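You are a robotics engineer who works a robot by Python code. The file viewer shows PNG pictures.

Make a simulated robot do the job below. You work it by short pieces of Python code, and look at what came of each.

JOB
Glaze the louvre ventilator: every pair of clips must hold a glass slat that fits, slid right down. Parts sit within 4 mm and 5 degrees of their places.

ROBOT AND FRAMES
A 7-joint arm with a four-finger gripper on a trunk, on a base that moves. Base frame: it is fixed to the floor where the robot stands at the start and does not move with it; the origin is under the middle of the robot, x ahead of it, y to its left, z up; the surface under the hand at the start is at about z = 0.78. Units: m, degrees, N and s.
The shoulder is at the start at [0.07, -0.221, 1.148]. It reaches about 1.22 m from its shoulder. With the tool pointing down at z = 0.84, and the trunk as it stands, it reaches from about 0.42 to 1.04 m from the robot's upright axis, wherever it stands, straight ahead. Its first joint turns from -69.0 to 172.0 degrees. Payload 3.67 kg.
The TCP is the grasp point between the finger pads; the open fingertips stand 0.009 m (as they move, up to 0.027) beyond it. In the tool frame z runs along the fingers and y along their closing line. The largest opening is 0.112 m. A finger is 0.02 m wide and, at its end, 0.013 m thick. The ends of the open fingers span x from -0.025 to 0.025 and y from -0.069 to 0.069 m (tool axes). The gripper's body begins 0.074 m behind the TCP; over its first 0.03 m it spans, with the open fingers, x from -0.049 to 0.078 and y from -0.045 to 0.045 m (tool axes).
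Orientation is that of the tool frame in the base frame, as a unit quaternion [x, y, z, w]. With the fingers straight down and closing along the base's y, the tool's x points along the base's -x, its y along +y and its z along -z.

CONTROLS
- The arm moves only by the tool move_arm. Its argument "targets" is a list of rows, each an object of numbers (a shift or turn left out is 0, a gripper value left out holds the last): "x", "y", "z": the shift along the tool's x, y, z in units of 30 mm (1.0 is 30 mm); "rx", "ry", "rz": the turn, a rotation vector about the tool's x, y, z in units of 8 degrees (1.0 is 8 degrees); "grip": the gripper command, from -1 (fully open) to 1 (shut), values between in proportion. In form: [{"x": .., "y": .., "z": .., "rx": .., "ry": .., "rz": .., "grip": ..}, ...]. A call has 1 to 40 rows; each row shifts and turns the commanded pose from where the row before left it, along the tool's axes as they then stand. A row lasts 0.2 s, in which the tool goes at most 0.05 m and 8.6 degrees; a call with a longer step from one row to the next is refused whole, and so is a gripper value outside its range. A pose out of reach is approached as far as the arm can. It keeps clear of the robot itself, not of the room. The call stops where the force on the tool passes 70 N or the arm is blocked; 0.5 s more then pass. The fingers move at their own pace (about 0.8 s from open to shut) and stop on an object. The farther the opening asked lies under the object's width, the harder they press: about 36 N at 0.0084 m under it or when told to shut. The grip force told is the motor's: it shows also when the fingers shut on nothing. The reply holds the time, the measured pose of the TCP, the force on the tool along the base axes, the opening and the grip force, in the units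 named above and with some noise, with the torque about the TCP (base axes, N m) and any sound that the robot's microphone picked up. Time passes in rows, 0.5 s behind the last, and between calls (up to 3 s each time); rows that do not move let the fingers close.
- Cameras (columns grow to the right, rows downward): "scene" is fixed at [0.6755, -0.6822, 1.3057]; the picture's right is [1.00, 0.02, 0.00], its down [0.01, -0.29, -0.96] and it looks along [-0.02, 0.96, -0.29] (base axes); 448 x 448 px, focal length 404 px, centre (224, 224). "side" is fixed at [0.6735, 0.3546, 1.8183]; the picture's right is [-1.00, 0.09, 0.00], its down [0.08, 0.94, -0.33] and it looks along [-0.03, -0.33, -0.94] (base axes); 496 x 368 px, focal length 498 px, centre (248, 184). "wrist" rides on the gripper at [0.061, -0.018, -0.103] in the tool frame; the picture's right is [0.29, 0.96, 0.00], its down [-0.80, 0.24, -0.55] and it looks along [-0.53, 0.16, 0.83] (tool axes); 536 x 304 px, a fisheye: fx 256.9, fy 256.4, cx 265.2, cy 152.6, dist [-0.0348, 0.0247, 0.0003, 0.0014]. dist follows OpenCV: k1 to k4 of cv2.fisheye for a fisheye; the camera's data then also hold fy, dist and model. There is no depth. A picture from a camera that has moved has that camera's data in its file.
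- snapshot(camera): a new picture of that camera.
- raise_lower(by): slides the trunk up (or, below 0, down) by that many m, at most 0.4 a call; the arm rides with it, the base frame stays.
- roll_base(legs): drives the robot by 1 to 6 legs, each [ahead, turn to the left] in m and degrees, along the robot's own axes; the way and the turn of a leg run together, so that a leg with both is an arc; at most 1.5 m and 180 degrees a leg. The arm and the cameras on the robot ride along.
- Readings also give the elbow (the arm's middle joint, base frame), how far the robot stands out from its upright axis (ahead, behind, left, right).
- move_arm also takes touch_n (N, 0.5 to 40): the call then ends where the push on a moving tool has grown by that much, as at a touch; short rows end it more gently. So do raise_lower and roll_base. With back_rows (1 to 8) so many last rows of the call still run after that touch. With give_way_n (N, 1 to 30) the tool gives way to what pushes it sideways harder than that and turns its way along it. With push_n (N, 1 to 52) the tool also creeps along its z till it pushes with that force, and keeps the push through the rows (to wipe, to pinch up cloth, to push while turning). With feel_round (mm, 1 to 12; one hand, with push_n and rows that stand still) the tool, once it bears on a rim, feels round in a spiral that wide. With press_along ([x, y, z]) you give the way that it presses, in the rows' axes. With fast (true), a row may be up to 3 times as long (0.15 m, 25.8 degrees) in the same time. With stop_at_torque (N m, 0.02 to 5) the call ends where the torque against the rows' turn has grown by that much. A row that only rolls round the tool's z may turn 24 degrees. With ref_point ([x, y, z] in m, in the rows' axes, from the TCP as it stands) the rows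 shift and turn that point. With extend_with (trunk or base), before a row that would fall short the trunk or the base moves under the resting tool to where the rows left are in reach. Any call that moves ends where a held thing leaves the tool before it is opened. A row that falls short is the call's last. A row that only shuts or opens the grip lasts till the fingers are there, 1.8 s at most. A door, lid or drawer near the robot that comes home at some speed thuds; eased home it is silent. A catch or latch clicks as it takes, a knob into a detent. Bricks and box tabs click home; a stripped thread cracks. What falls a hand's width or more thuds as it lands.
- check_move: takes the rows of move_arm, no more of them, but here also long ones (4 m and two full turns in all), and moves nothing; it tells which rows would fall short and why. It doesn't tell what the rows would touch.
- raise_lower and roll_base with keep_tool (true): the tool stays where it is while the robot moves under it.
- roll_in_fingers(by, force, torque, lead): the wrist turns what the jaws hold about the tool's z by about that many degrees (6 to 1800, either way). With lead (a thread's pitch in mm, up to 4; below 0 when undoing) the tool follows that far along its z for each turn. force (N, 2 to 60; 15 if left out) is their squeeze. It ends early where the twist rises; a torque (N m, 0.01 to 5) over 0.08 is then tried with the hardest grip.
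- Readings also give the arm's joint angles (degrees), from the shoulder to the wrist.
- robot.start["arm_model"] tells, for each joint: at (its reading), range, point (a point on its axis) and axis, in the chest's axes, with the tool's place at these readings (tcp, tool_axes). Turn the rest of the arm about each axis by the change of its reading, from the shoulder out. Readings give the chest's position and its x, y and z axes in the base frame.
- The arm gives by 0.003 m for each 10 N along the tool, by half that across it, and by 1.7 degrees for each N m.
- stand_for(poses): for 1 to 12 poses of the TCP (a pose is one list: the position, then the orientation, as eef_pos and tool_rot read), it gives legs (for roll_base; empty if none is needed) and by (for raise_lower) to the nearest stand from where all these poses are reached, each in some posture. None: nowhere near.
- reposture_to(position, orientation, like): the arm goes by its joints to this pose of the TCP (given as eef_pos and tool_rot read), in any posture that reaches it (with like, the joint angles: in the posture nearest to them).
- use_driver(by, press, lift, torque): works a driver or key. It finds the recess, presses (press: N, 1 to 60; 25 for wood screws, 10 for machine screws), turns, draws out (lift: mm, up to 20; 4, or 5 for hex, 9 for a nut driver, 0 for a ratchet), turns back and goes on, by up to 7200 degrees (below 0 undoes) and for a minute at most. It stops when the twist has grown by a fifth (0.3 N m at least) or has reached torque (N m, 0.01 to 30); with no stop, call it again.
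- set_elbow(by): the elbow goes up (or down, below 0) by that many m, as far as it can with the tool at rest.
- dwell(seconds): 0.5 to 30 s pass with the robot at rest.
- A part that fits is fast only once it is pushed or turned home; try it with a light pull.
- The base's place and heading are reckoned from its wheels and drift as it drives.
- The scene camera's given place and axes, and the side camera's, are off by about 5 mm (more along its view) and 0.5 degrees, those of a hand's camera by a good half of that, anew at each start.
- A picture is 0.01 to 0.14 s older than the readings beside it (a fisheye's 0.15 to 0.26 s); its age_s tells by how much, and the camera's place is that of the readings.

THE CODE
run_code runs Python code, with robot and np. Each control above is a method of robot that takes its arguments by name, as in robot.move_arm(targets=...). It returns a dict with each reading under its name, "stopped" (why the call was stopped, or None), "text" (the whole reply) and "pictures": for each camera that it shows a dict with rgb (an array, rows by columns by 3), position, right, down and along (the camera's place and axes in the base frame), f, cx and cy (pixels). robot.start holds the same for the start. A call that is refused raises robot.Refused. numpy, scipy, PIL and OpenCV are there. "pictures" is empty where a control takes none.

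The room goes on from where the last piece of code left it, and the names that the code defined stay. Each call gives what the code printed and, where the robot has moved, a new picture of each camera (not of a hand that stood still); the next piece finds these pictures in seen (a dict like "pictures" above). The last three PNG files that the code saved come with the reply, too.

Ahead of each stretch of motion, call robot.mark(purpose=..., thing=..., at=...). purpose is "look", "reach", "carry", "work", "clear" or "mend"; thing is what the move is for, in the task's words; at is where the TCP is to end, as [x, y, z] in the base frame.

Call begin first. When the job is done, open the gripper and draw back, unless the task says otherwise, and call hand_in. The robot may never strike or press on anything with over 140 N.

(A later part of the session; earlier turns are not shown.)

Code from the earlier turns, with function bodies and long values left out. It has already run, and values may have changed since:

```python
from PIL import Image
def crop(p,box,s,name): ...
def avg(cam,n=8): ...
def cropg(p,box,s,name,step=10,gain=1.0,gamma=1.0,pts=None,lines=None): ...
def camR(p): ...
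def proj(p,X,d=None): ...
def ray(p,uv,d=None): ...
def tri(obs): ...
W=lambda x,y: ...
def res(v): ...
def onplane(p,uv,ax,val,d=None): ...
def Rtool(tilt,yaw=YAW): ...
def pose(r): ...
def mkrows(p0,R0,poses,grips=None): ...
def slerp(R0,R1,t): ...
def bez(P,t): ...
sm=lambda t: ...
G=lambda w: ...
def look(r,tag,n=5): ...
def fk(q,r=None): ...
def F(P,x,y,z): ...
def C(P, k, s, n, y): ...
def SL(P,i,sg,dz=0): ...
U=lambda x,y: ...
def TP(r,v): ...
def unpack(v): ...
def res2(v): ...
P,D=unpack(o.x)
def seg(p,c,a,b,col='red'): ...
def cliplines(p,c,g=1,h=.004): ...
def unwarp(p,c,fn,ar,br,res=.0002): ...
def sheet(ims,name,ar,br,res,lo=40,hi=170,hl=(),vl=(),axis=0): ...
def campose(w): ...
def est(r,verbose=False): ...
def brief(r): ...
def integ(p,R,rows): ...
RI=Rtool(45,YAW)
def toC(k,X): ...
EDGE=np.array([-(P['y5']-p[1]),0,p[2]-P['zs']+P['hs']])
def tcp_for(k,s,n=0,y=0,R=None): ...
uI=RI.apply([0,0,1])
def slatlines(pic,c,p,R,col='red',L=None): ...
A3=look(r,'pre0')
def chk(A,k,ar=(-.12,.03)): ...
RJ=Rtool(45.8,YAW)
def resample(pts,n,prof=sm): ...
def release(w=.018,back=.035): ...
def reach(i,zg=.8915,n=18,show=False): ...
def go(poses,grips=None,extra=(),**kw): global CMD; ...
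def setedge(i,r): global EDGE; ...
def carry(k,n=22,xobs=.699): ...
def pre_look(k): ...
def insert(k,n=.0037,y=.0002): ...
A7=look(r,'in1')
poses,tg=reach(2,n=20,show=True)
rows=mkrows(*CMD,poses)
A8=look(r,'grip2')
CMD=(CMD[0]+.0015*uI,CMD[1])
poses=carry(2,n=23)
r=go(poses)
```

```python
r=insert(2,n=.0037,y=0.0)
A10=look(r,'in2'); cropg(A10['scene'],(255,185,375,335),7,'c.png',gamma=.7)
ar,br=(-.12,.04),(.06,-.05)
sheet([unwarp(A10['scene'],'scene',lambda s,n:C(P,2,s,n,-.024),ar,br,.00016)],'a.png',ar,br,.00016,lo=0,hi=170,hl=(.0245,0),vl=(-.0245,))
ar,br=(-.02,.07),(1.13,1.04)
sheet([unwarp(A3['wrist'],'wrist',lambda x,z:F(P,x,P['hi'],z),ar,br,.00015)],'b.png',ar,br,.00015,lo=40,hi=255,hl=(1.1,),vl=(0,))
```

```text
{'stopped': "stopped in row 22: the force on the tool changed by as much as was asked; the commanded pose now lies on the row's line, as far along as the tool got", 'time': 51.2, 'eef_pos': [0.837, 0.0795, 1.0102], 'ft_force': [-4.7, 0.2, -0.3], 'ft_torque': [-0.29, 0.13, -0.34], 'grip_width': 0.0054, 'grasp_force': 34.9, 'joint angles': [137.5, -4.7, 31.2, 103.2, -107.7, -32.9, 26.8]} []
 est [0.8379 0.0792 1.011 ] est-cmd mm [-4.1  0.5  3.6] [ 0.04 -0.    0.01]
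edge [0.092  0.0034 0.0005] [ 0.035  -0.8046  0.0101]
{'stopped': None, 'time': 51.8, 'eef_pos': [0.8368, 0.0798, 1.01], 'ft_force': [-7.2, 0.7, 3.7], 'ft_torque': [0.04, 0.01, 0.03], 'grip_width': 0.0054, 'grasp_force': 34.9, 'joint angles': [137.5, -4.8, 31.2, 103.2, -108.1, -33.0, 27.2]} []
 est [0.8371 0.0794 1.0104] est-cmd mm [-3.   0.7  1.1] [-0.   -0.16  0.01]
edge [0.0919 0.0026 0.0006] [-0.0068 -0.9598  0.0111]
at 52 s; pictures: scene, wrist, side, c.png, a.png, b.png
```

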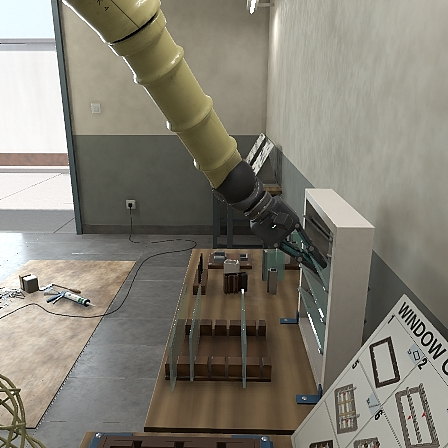

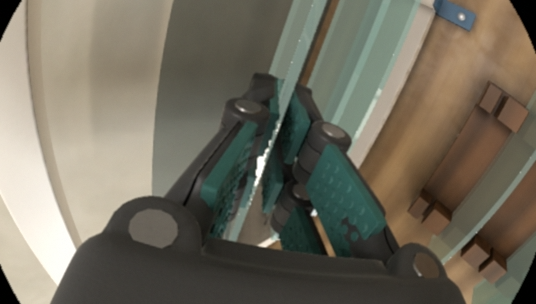

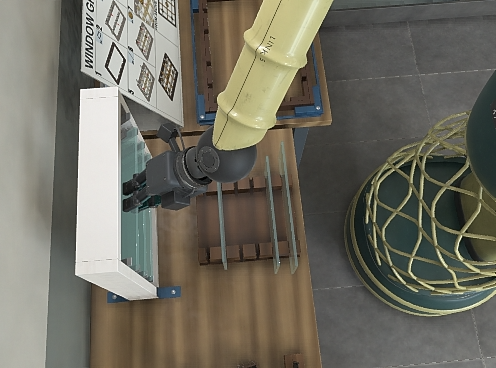

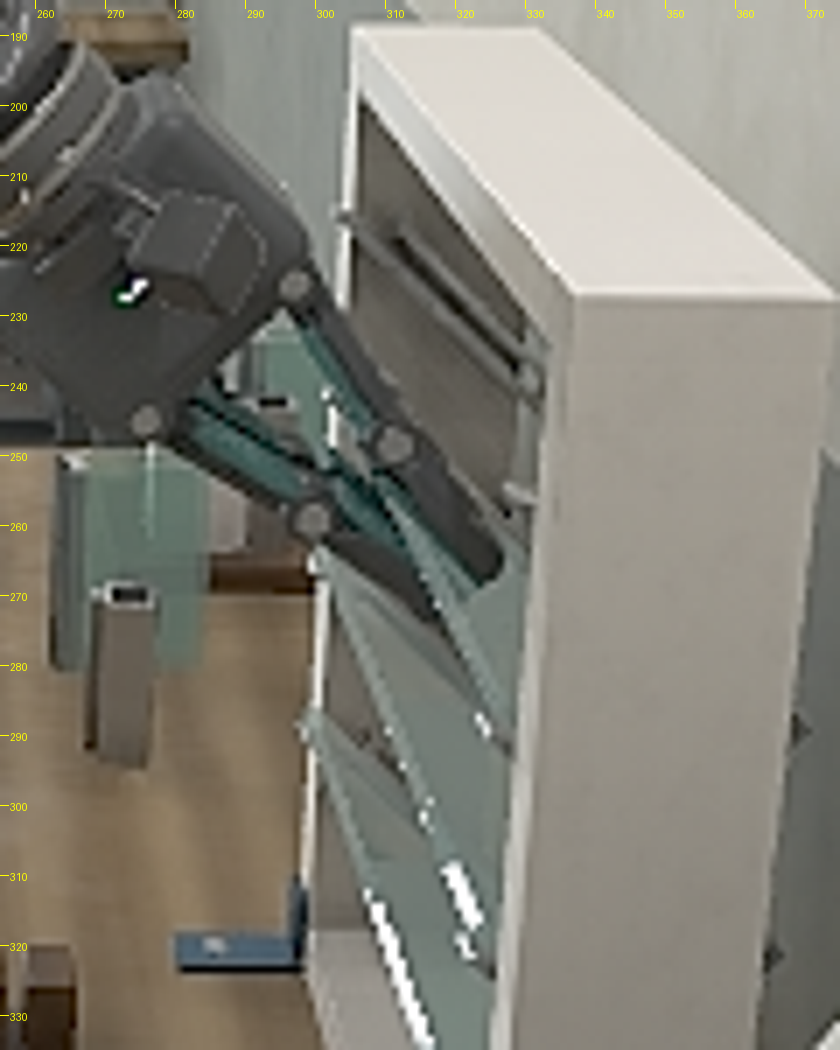

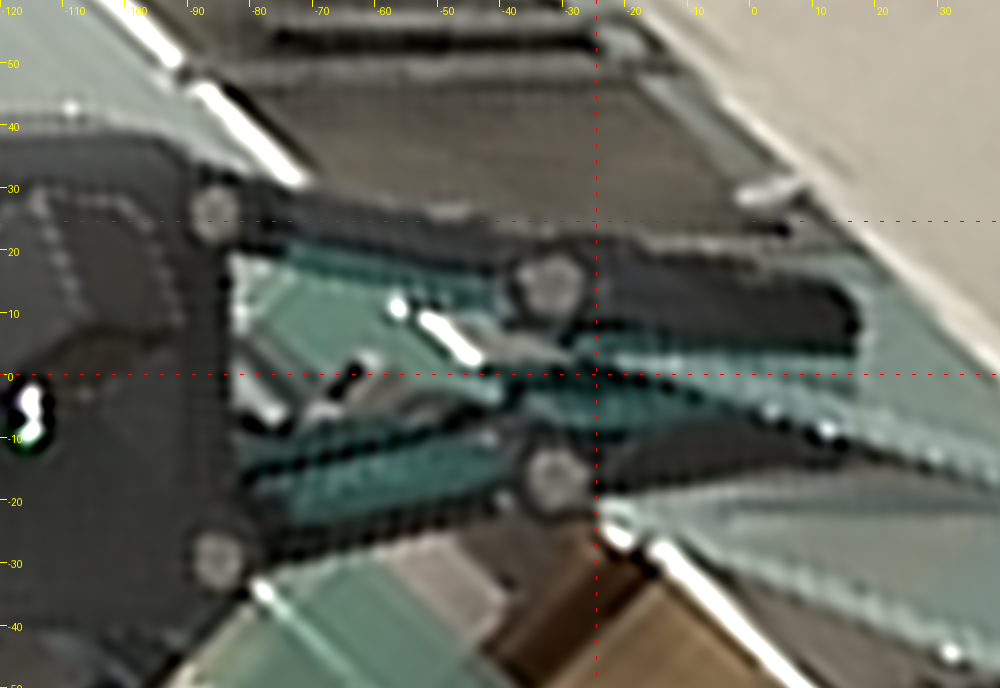

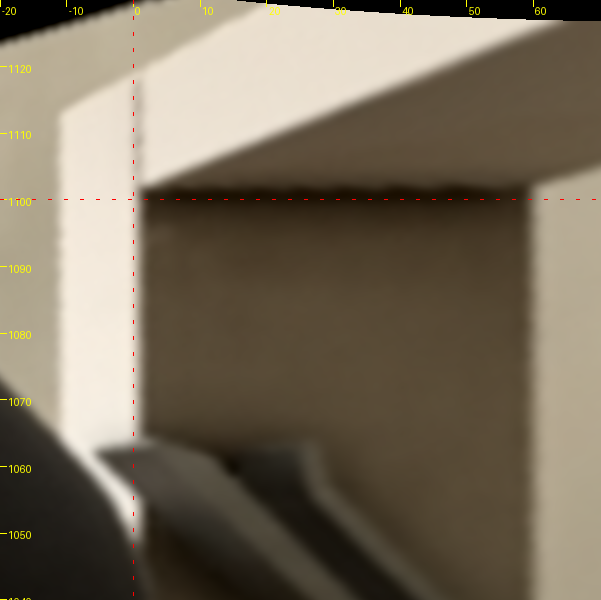

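```python
r=release()
poses,tg=reach(0,zg=.896,n=22,show=True)
rows=mkrows(*CMD,poses); print(max(abs(w['rx']) for w in rows)*8)
assert all((q+R.apply([0,0,.027]))[2]>.898 or abs(q[0]-tg[0])<.001 for q,R in poses)
robot.mark(purpose='reach',thing='fourth long glass slat',at=list(map(float,tg)))
r=go(poses,extra=[{},{'grip':1}])
A11=look(r,'grip0')
cropg(A11['scene'],(150,220,345,400),5,'c.png',gamma=.7)
```

```text
{'stopped': None, 'time': 54.1, 'eef_pos': [0.8148, 0.0811, 1.032], 'ft_force': [0.5, -0.5, -0.9], 'ft_torque': [0.01, -0.01, 0.0], 'grip_width': 0.0179, 'grasp_force': 0.3, 'joint angles': [140.8, -4.4, 32.2, 106.2, -106.3, -33.3, 26.9]} []
 est [0.8147 0.0804 1.0325] est-cmd mm [-0.7  1.5 -1.6] [-0.01 -0.17  0.03]
[0.8139 0.0789 1.0354] [0.8333 0.0788 1.0165] 45.8
[0.8092 0.0789 1.0388] [0.8286 0.0788 1.0199] 45.8
[0.801  0.0789 1.0427] [0.8203 0.0788 1.0239] 45.8
[0.7892 0.0788 1.0458] [0.8086 0.0787 1.027 ] 45.8
[0.7745 0.0787 1.0475] [0.7938 0.0786 1.0286] 45.8
[0.7574 0.0786 1.0474] [0.7766 0.0785 1.0284] 45.5
[0.7385 0.0784 1.0455] [0.7571 0.0784 1.0259] 43.4
[0.7184 0.0783 1.0419] [0.7356 0.0782 1.0211] 39.6
[0.6974 0.0781 1.0366] [0.7125 0.078  1.0142] 34.1
[0.6761 0.0778 1.0296] [0.6886 0.0778 1.0056] 27.4
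[0.6551 0.0776 1.0211] [0.6644 0.0776 0.9957] 20.3
[0.6347 0.0774 1.011 ] [0.6409 0.0774 0.9847] 13.3
[0.6156 0.0772 0.9993] [0.6191 0.0772 0.9725] 7.4
[0.5985 0.077  0.9861] [0.5999 0.077  0.9592] 2.9
[0.5841 0.0768 0.9716] [0.5843 0.0768 0.9446] 0.5
[0.5735 0.0767 0.9559] [0.5735 0.0767 0.9289] 0.0
[0.5676 0.0766 0.9399] [0.5676 0.0766 0.9129] 0.0
[0.5662 0.0766 0.9252] [0.5662 0.0766 0.8982] 0.0
[0.5662 0.0766 0.913 ] [0.5662 0.0766 0.886 ] 0.0
[0.5662 0.0766 0.9038] [0.5662 0.0766 0.8768] 0.0
[0.5662 0.0766 0.898 ] [0.5662 0.0766 0.871 ] 0.0
[0.5662 0.0766 0.896 ] [0.5662 0.0766 0.869 ] 0.0
7.154721293533045
{'stopped': None, 'time': 59.2, 'eef_pos': [0.5653, 0.0759, 0.8936], 'ft_force': [0.9, 0.1, 0.4], 'ft_torque': [0.09, -0.05, -0.02], 'grip_width': 0.0049, 'grasp_force': 35.1, 'joint angles': [129.8, 5.7, 44.0, 117.9, -60.7, -41.7, -8.2]} ['mean force: [-0.26, -0.41, -0.07]']
 est [0.5653 0.0759 0.8939] est-cmd mm [-0.9 -0.7 -2.1] [-0.08  0.05  0.  ]
at 59 s; pictures: scene, wrist, side, c.png
```

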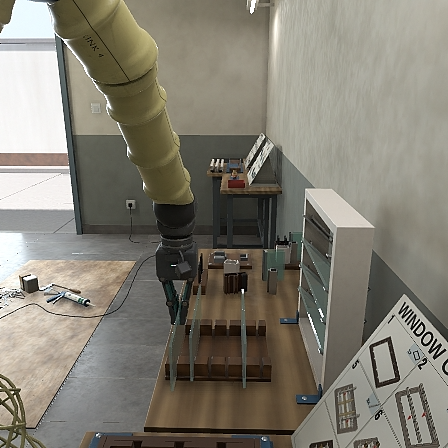

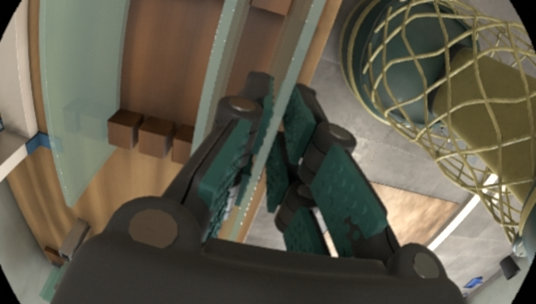

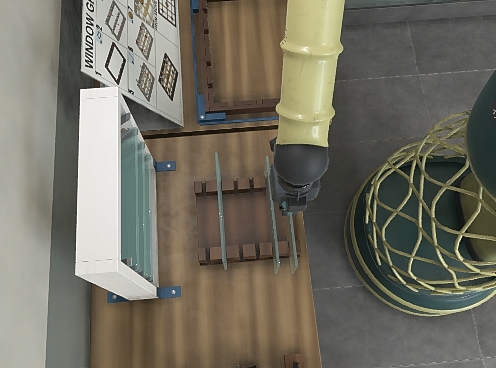

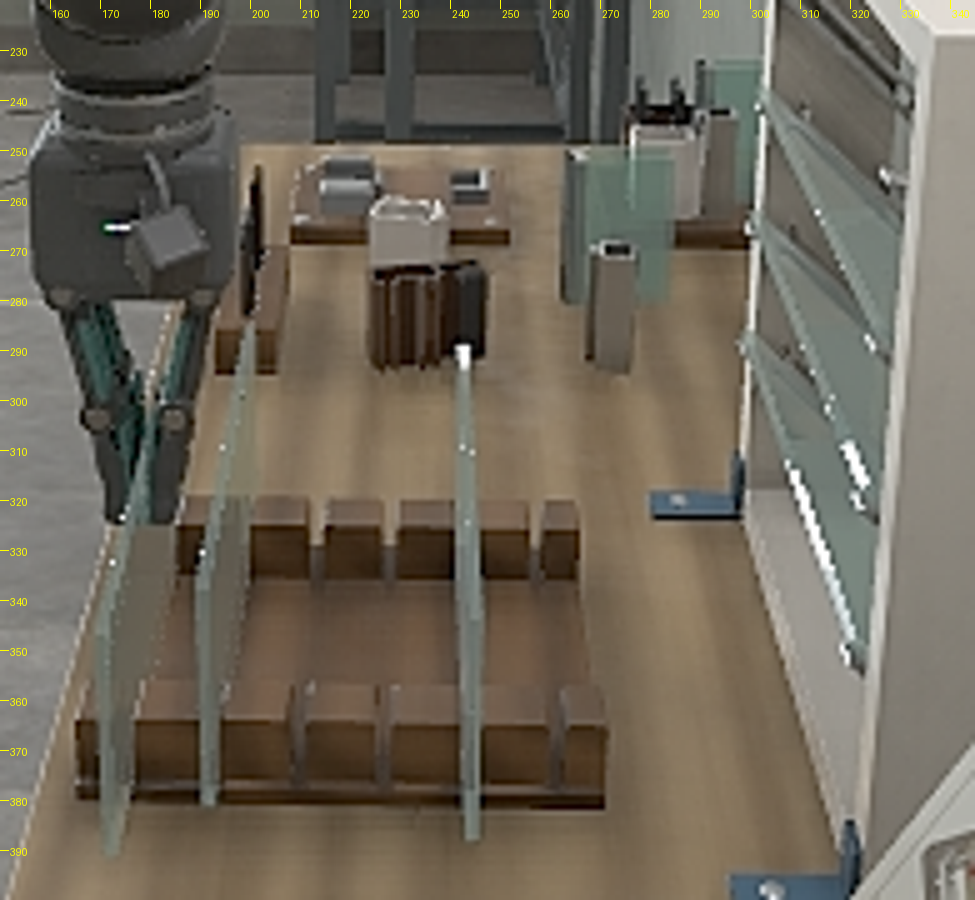

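```python
w=avg('wrist',3); print(w['age_s'])
Image.fromarray(np.concatenate([x['rgb'][0:260,170:400] for x in (A8['wrist'],A11['wrist'],w)],1)).resize((1380,520),Image.BICUBIC).save('a.png')
cropg(avg('scene',3),(150,265,210,345),10,'b.png',gamma=.7)
```

```text
0.237
at 59 s; pictures: a.png, b.png
```

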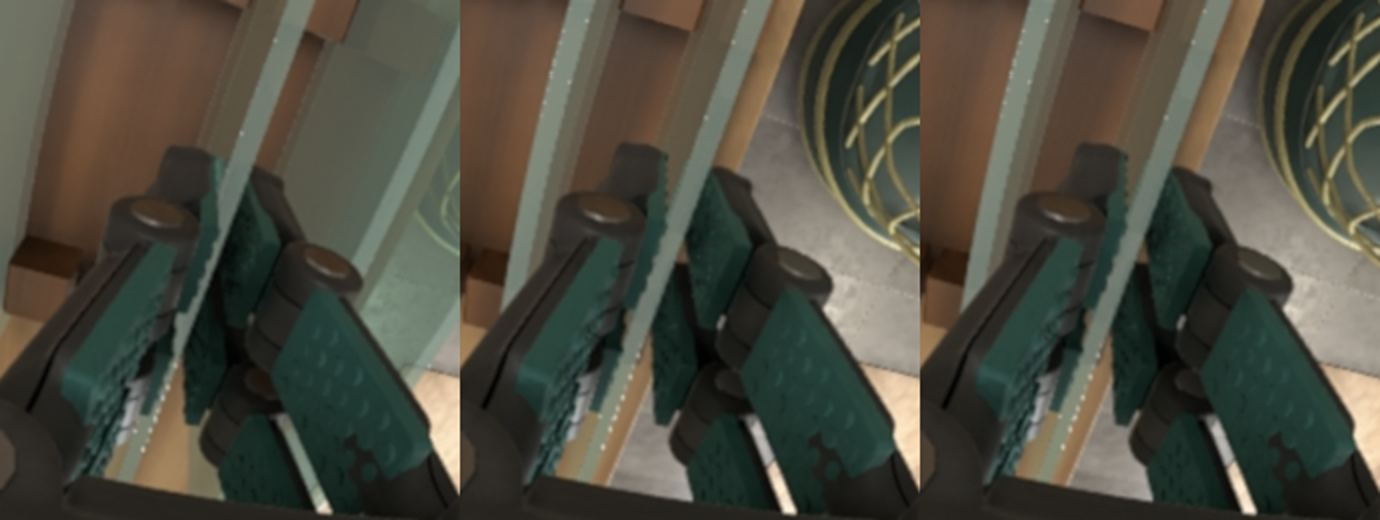

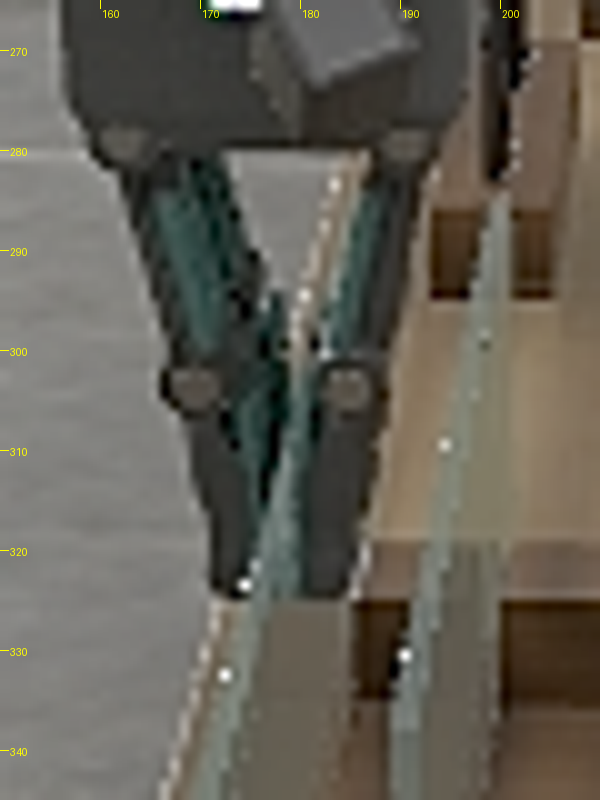

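```python
CMD=(CMD[0]+.001*uI,CMD[1])
setedge(0,r)
poses=carry(3,n=25)
robot.mark(purpose='carry',thing='glass slat for the top clips',at=list(map(float,tcp_for(3,.0915,.003,0,RJ))))
r=go(poses)
A12=pre_look(3)
```

```text
EDGE [-0.0007  0.      0.1051]
[0.567  0.0766 0.8972] [0.567  0.0774 0.792 ] 0.0
[0.567  0.0766 0.9025] [0.567  0.0774 0.7974] 0.0
[0.567  0.0766 0.9111] [0.567  0.0774 0.806 ] 0.0
[0.567  0.0766 0.9226] [0.567  0.0774 0.8175] 0.0
[0.567  0.0766 0.9367] [0.567  0.0774 0.8315] 0.0
[0.567  0.0766 0.953 ] [0.567  0.0774 0.8479] 0.0
[0.567  0.0766 0.9714] [0.567  0.0774 0.8663] 0.0
[0.568  0.0766 0.9914] [0.568  0.0774 0.8863] 0.0
[0.5704 0.0767 1.0127] [0.5716 0.0774 0.9075] 0.7
[0.5747 0.0767 1.0347] [0.5795 0.0774 0.9297] 2.6
[0.5813 0.0768 1.057 ] [0.5919 0.0775 0.9524] 5.8
[0.5905 0.0769 1.0788] [0.6086 0.0776 0.9753] 10.0
[0.6024 0.0771 1.0995] [0.6293 0.0777 0.9978] 14.8
[0.6169 0.0773 1.1181] [0.653  0.0778 1.0194] 20.1
[0.6338 0.0775 1.1341] [0.6788 0.078  1.0391] 25.4
[0.6523 0.0777 1.1468] [0.7054 0.0782 1.0561] 30.4
[0.6716 0.0779 1.156 ] [0.7316 0.0784 1.0697] 34.8
[0.6908 0.0781 1.1618] [0.7562 0.0785 1.0796] 38.5
[0.7089 0.0782 1.1643] [0.7785 0.0787 1.0854] 41.4
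[0.7253 0.0784 1.1638] [0.7976 0.0788 1.0875] 43.5
[0.7391 0.0785 1.1611] [0.8131 0.0789 1.0865] 44.7
[0.7498 0.0785 1.157 ] [0.8247 0.0789 1.0833] 45.4
[0.7571 0.0785 1.1526] [0.8324 0.0789 1.0792] 45.7
[0.7613 0.0785 1.1492] [0.8367 0.0789 1.0759] 45.8
[0.7627 0.0785 1.148 ] [0.838  0.0789 1.0747] 45.8
{'stopped': None, 'time': 64.5, 'eef_pos': [0.7611, 0.0777, 1.1477], 'ft_force': [-0.3, 0.2, -2.4], 'ft_torque': [-0.01, 0.11, 0.01], 'grip_width': 0.0049, 'grasp_force': 35.3, 'joint angles': [151.4, 0.8, 37.8, 110.6, -90.9, -36.4, 12.5]} []
 est [0.761  0.078  1.1472] est-cmd mm [-1.7 -0.5 -0.8] [0.04 0.32 0.18]
edge [-0.0106  0.0009  0.0002] [ 0.0371 -0.48    0.18  ]
at 65 s; pictures: scene, wrist, side, a.png, b.png
```

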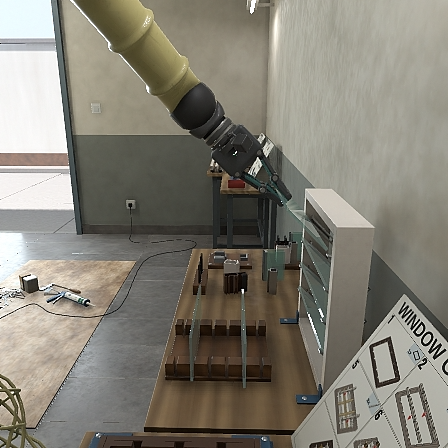

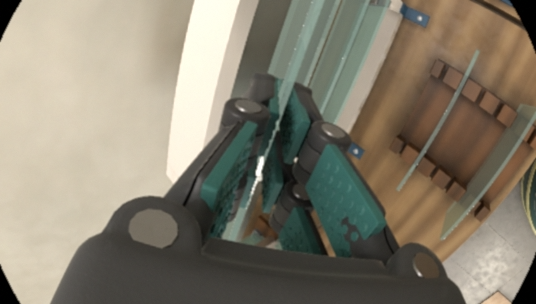

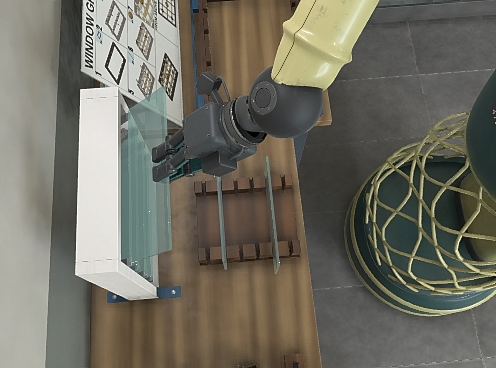

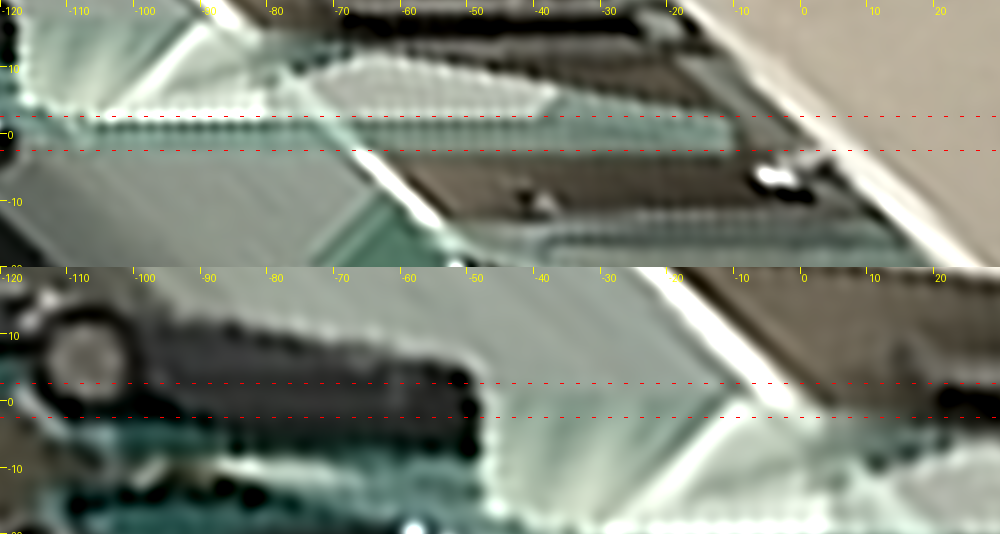

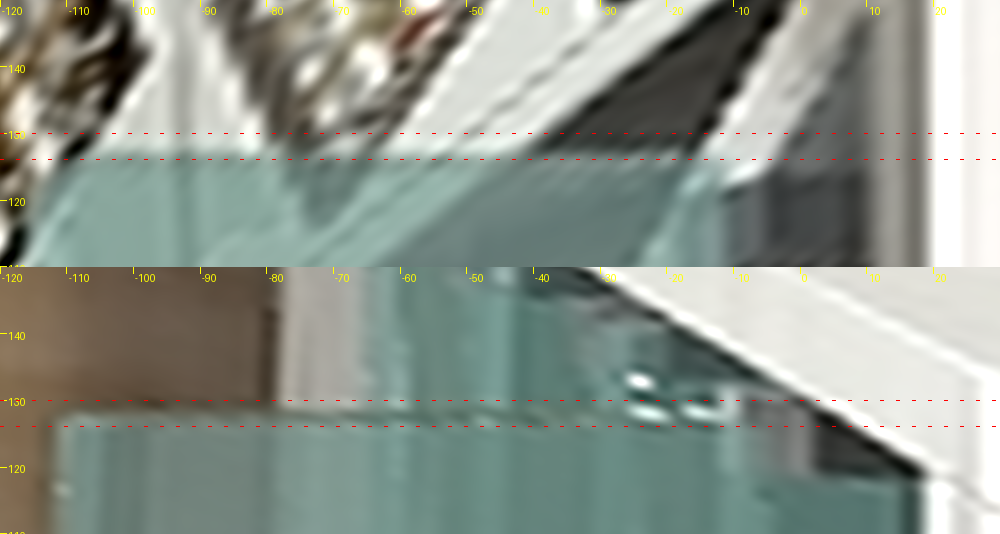

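```python
r=insert(3,n=.0034,y=0.0004)
A13=look(r,'in3'); cropg(A13['scene'],(255,170,375,320),7,'c.png',gamma=.7)
cropg(A13['side'],(90,90,190,300),5,'b.png')
p,R=est(r); print('tcp in clip axes',toC(3,p))
```

```text
{'stopped': "stopped in row 22: the force on the tool changed by as much as was asked; the commanded pose now lies on the row's line, as far along as the tool got", 'time': 69.8, 'eef_pos': [0.8327, 0.078, 1.075], 'ft_force': [-4.2, -0.4, 1.0], 'ft_torque': [-0.13, 0.11, -0.18], 'grip_width': 0.0049, 'grasp_force': 35.2, 'joint angles': [142.3, -2.7, 33.0, 103.1, -98.3, -33.0, 16.8]} []
 est [0.8338 0.0774 1.0752] est-cmd mm [-5.  -0.7  3.1] [-0.09 -0.01  0.05]
edge [ 0.0918  0.002  -0.0004] [-0.0971 -0.8123  0.0486]
{'stopped': None, 'time': 70.3, 'eef_pos': [0.8325, 0.078, 1.0748], 'ft_force': [-7.2, -2.7, 5.6], 'ft_torque': [-0.14, 0.18, -0.13], 'grip_width': 0.0049, 'grasp_force': 35.0, 'joint angles': [142.2, -2.9, 32.9, 103.0, -98.6, -33.0, 17.2]} []
 est [0.8328 0.0778 1.0751] est-cmd mm [-3.9 -0.3  0.9] [-0.15 -0.2   0.1 ]
edge [0.0911 0.0016 0.    ] [-0.1537 -1.0031  0.1025]
tcp in clip axes [-0.014  -0.0002 -0.0007]
at 70 s; pictures: scene, wrist, side, c.png, b.png
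```

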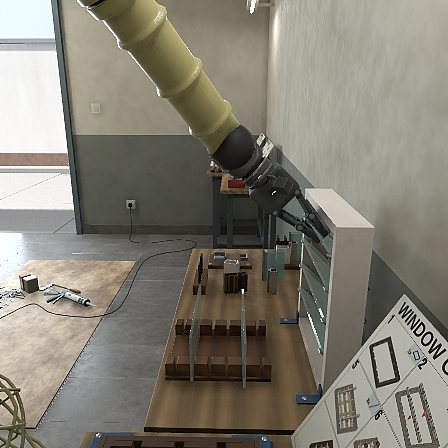

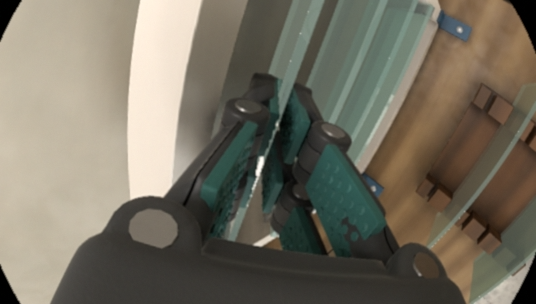

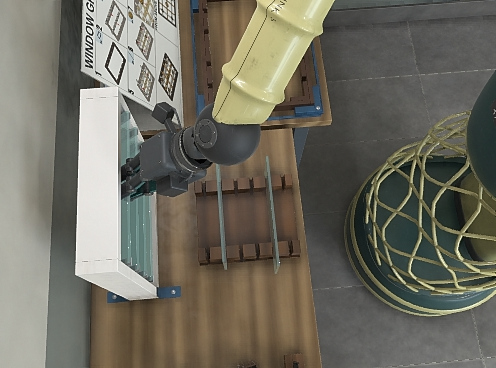

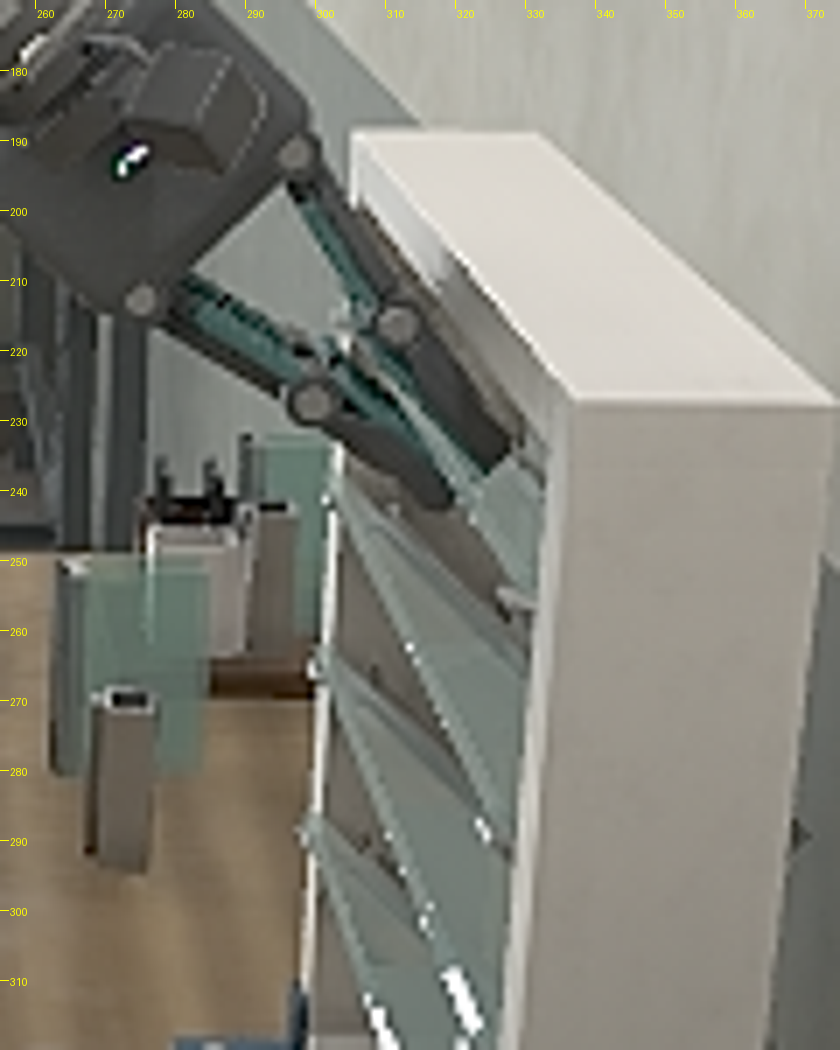

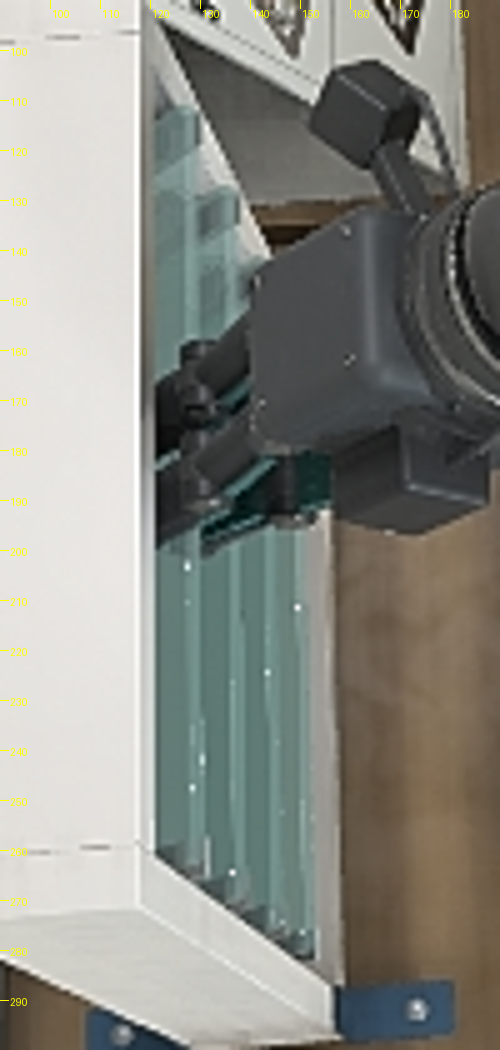

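```python
p0,R0=CMD; nI=-RI.apply([0,1,0]); p1=p0-.0015*nI-.0015*uI; e=p1-.18*uI
robot.mark(purpose='clear',thing='glazed louvre ventilator',at=list(map(float,e)))
n=10; ds=[.18*sm((i+1)/n) for i in range(n)]
poses=[(p1,R0)]*4+[(p1-d*uI,R0) for d in ds]+[(e,R0)]
grips=[G(.0128)]+[None]*3+[None if d<.085 else G(.0128+(.112-.0128)*min(1,(d-.07)/.1)) for d in ds]+[-1]
grips=[None if g is None else max(-1,g) for g in grips]
r=go(poses,grips); print(r['text'])
A14=look(r,'end')
cropg(A14['scene'],(280,180,380,375),6,'c.png',gamma=.7)
ar,br=(-.03,.04),(.018,-.018)
sheet([np.concatenate([unwarp(A14['scene'],'scene',lambda s,n:C(P,k,s,n,g*.128),ar,br,.00015) for g in (-1,1)],1) for k in (3,2,1,0)],'a.png',ar,br,.00015,lo=20,hi=190,hl=(.0025,-.0025),vl=(-.0055,.0645))
cropg(A14['side'],(90,90,190,300),5,'b.png',lines=[seg(A14['side'],'side',C(P,k,-.0055,0,g*.128),C(P,k,-.0055,0,g*.09)) for k in range(4) for g in(-1,1)])
```

```text
{'stopped': None, 'time': 73.5, 'eef_pos': [0.7063, 0.0794, 1.1986], 'ft_force': [0.7, -0.8, 0.1], 'ft_torque': [0.01, -0.04, -0.02], 'grip_width': 0.112, 'grasp_force': 0.0, 'joint angles': [158.1, 2.9, 41.0, 114.9, -84.6, -38.7, 9.3]} []
 est [0.7065 0.079  1.1981] est-cmd mm [-0.8  0.4 -3.4] [0.12 0.2  0.01]
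time: 73.5
eef_pos: [0.7063, 0.0794, 1.1986]
tool_rot: [-0.651, 0.653, -0.274, 0.274]
ft_force: [0.7, -0.8, 0.1]
ft_torque: [0.01, -0.04, -0.02]
grip_width: 0.112
grasp_force: 0.0
joint angles: [158.1, 2.9, 41.0, 114.9, -84.6, -38.7, 9.3]
elbow: [0.2895, -0.222, 1.6204]
joints allow a turn about the tool's z of: [180.0, -180.0]
trunk travel left (down, up): [-0.598, 0.242]
robot x, y, heading: [-0.0009, 0.0021, 0.1]
stands out: [0.762, 0.28, 0.3, 0.315]
chest position: [-0.0004, -0.001, 1.1494]
chest axes: [[1.0, 0.0, -0.0003], [0.0, 1.0, 0.0003], [0.0003, -0.0003, 1.0]]
at 74 s; pictures: scene, wrist, side, c.png, a.png, b.png
```

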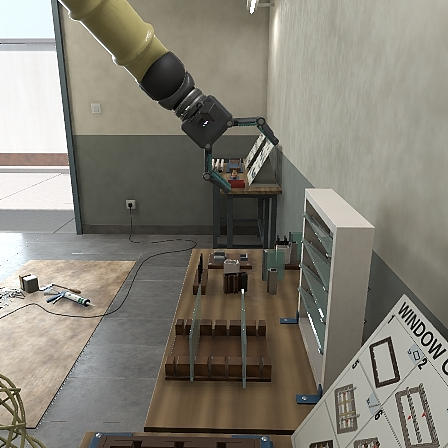

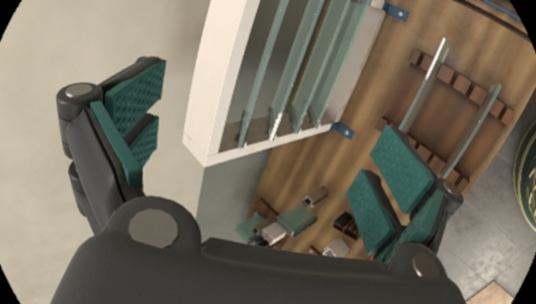

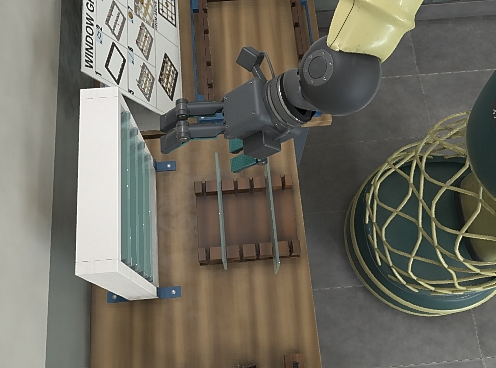

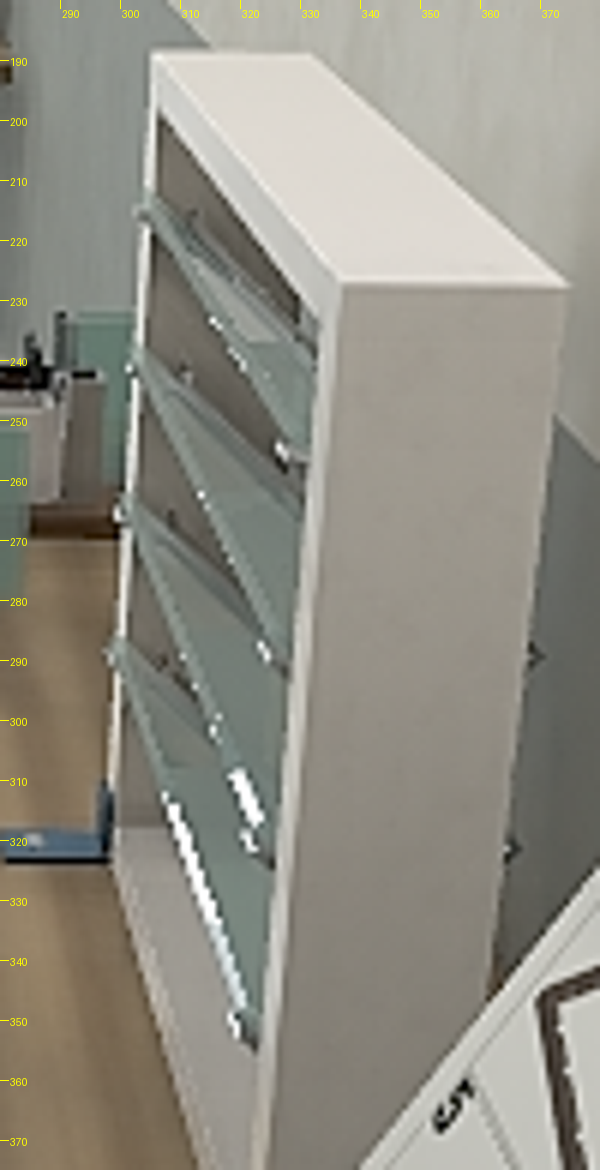

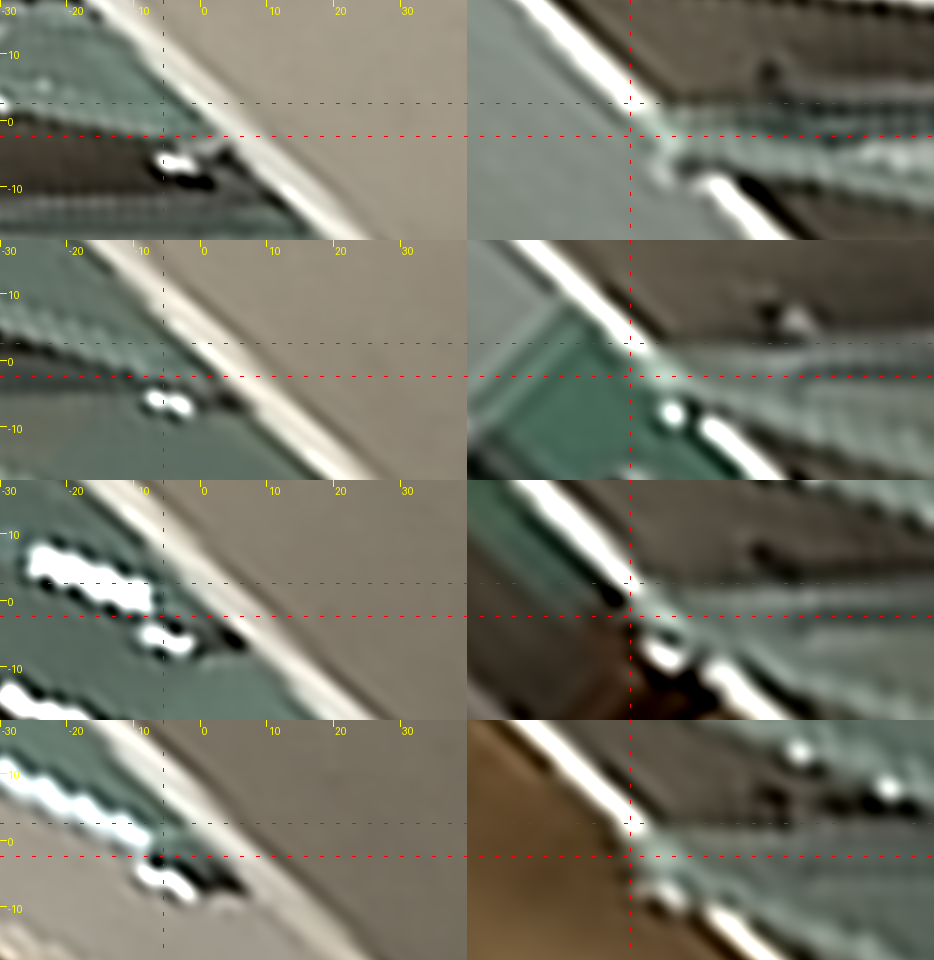

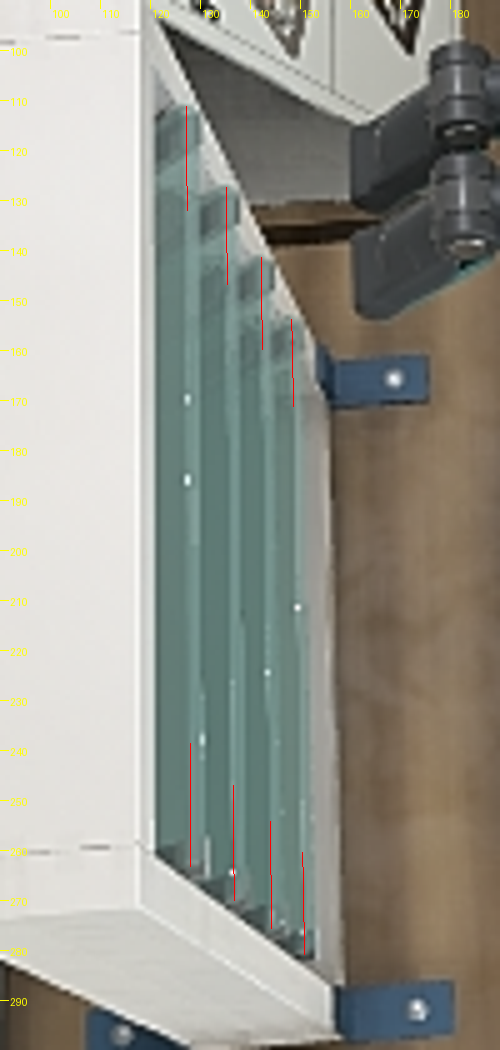

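```python
cropg(A14['wrist'],(205,40,365,170),7,'a.png',gamma=.8)
ar,br=(-.02,.02),(-.135,.135)
sheet([unwarp(A14['side'],'side',lambda s,y:C(P,k,s,0,y),ar,br,.00025) for k in (3,2,1,0)],'b.png',ar,br,.00025,lo=60,hi=190,vl=(-.0055,),axis=1)
```

```text
at 74 s; pictures: a.png, b.png
```

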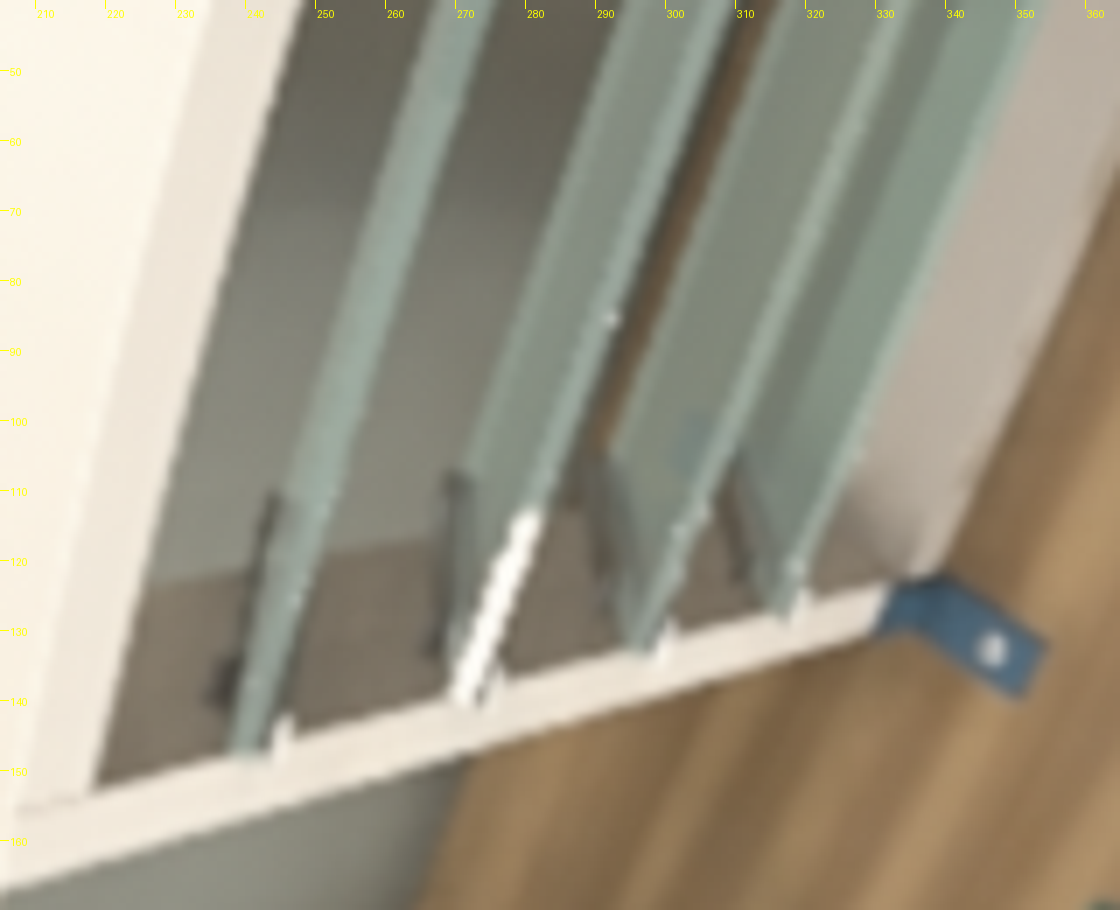

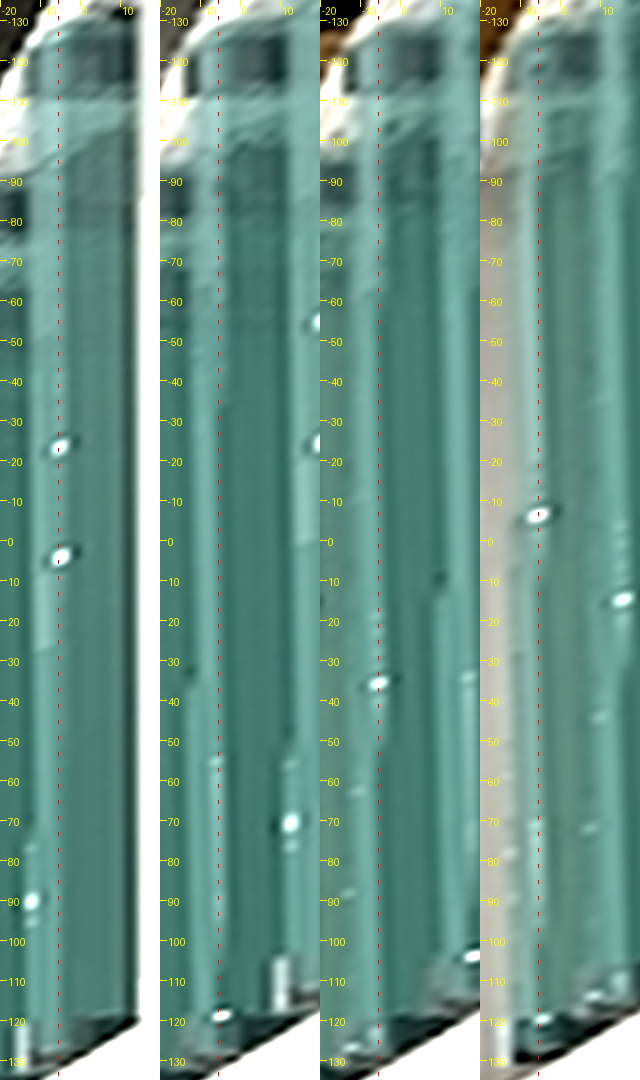

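Request:
hand_in()

```text
Handed in.
```

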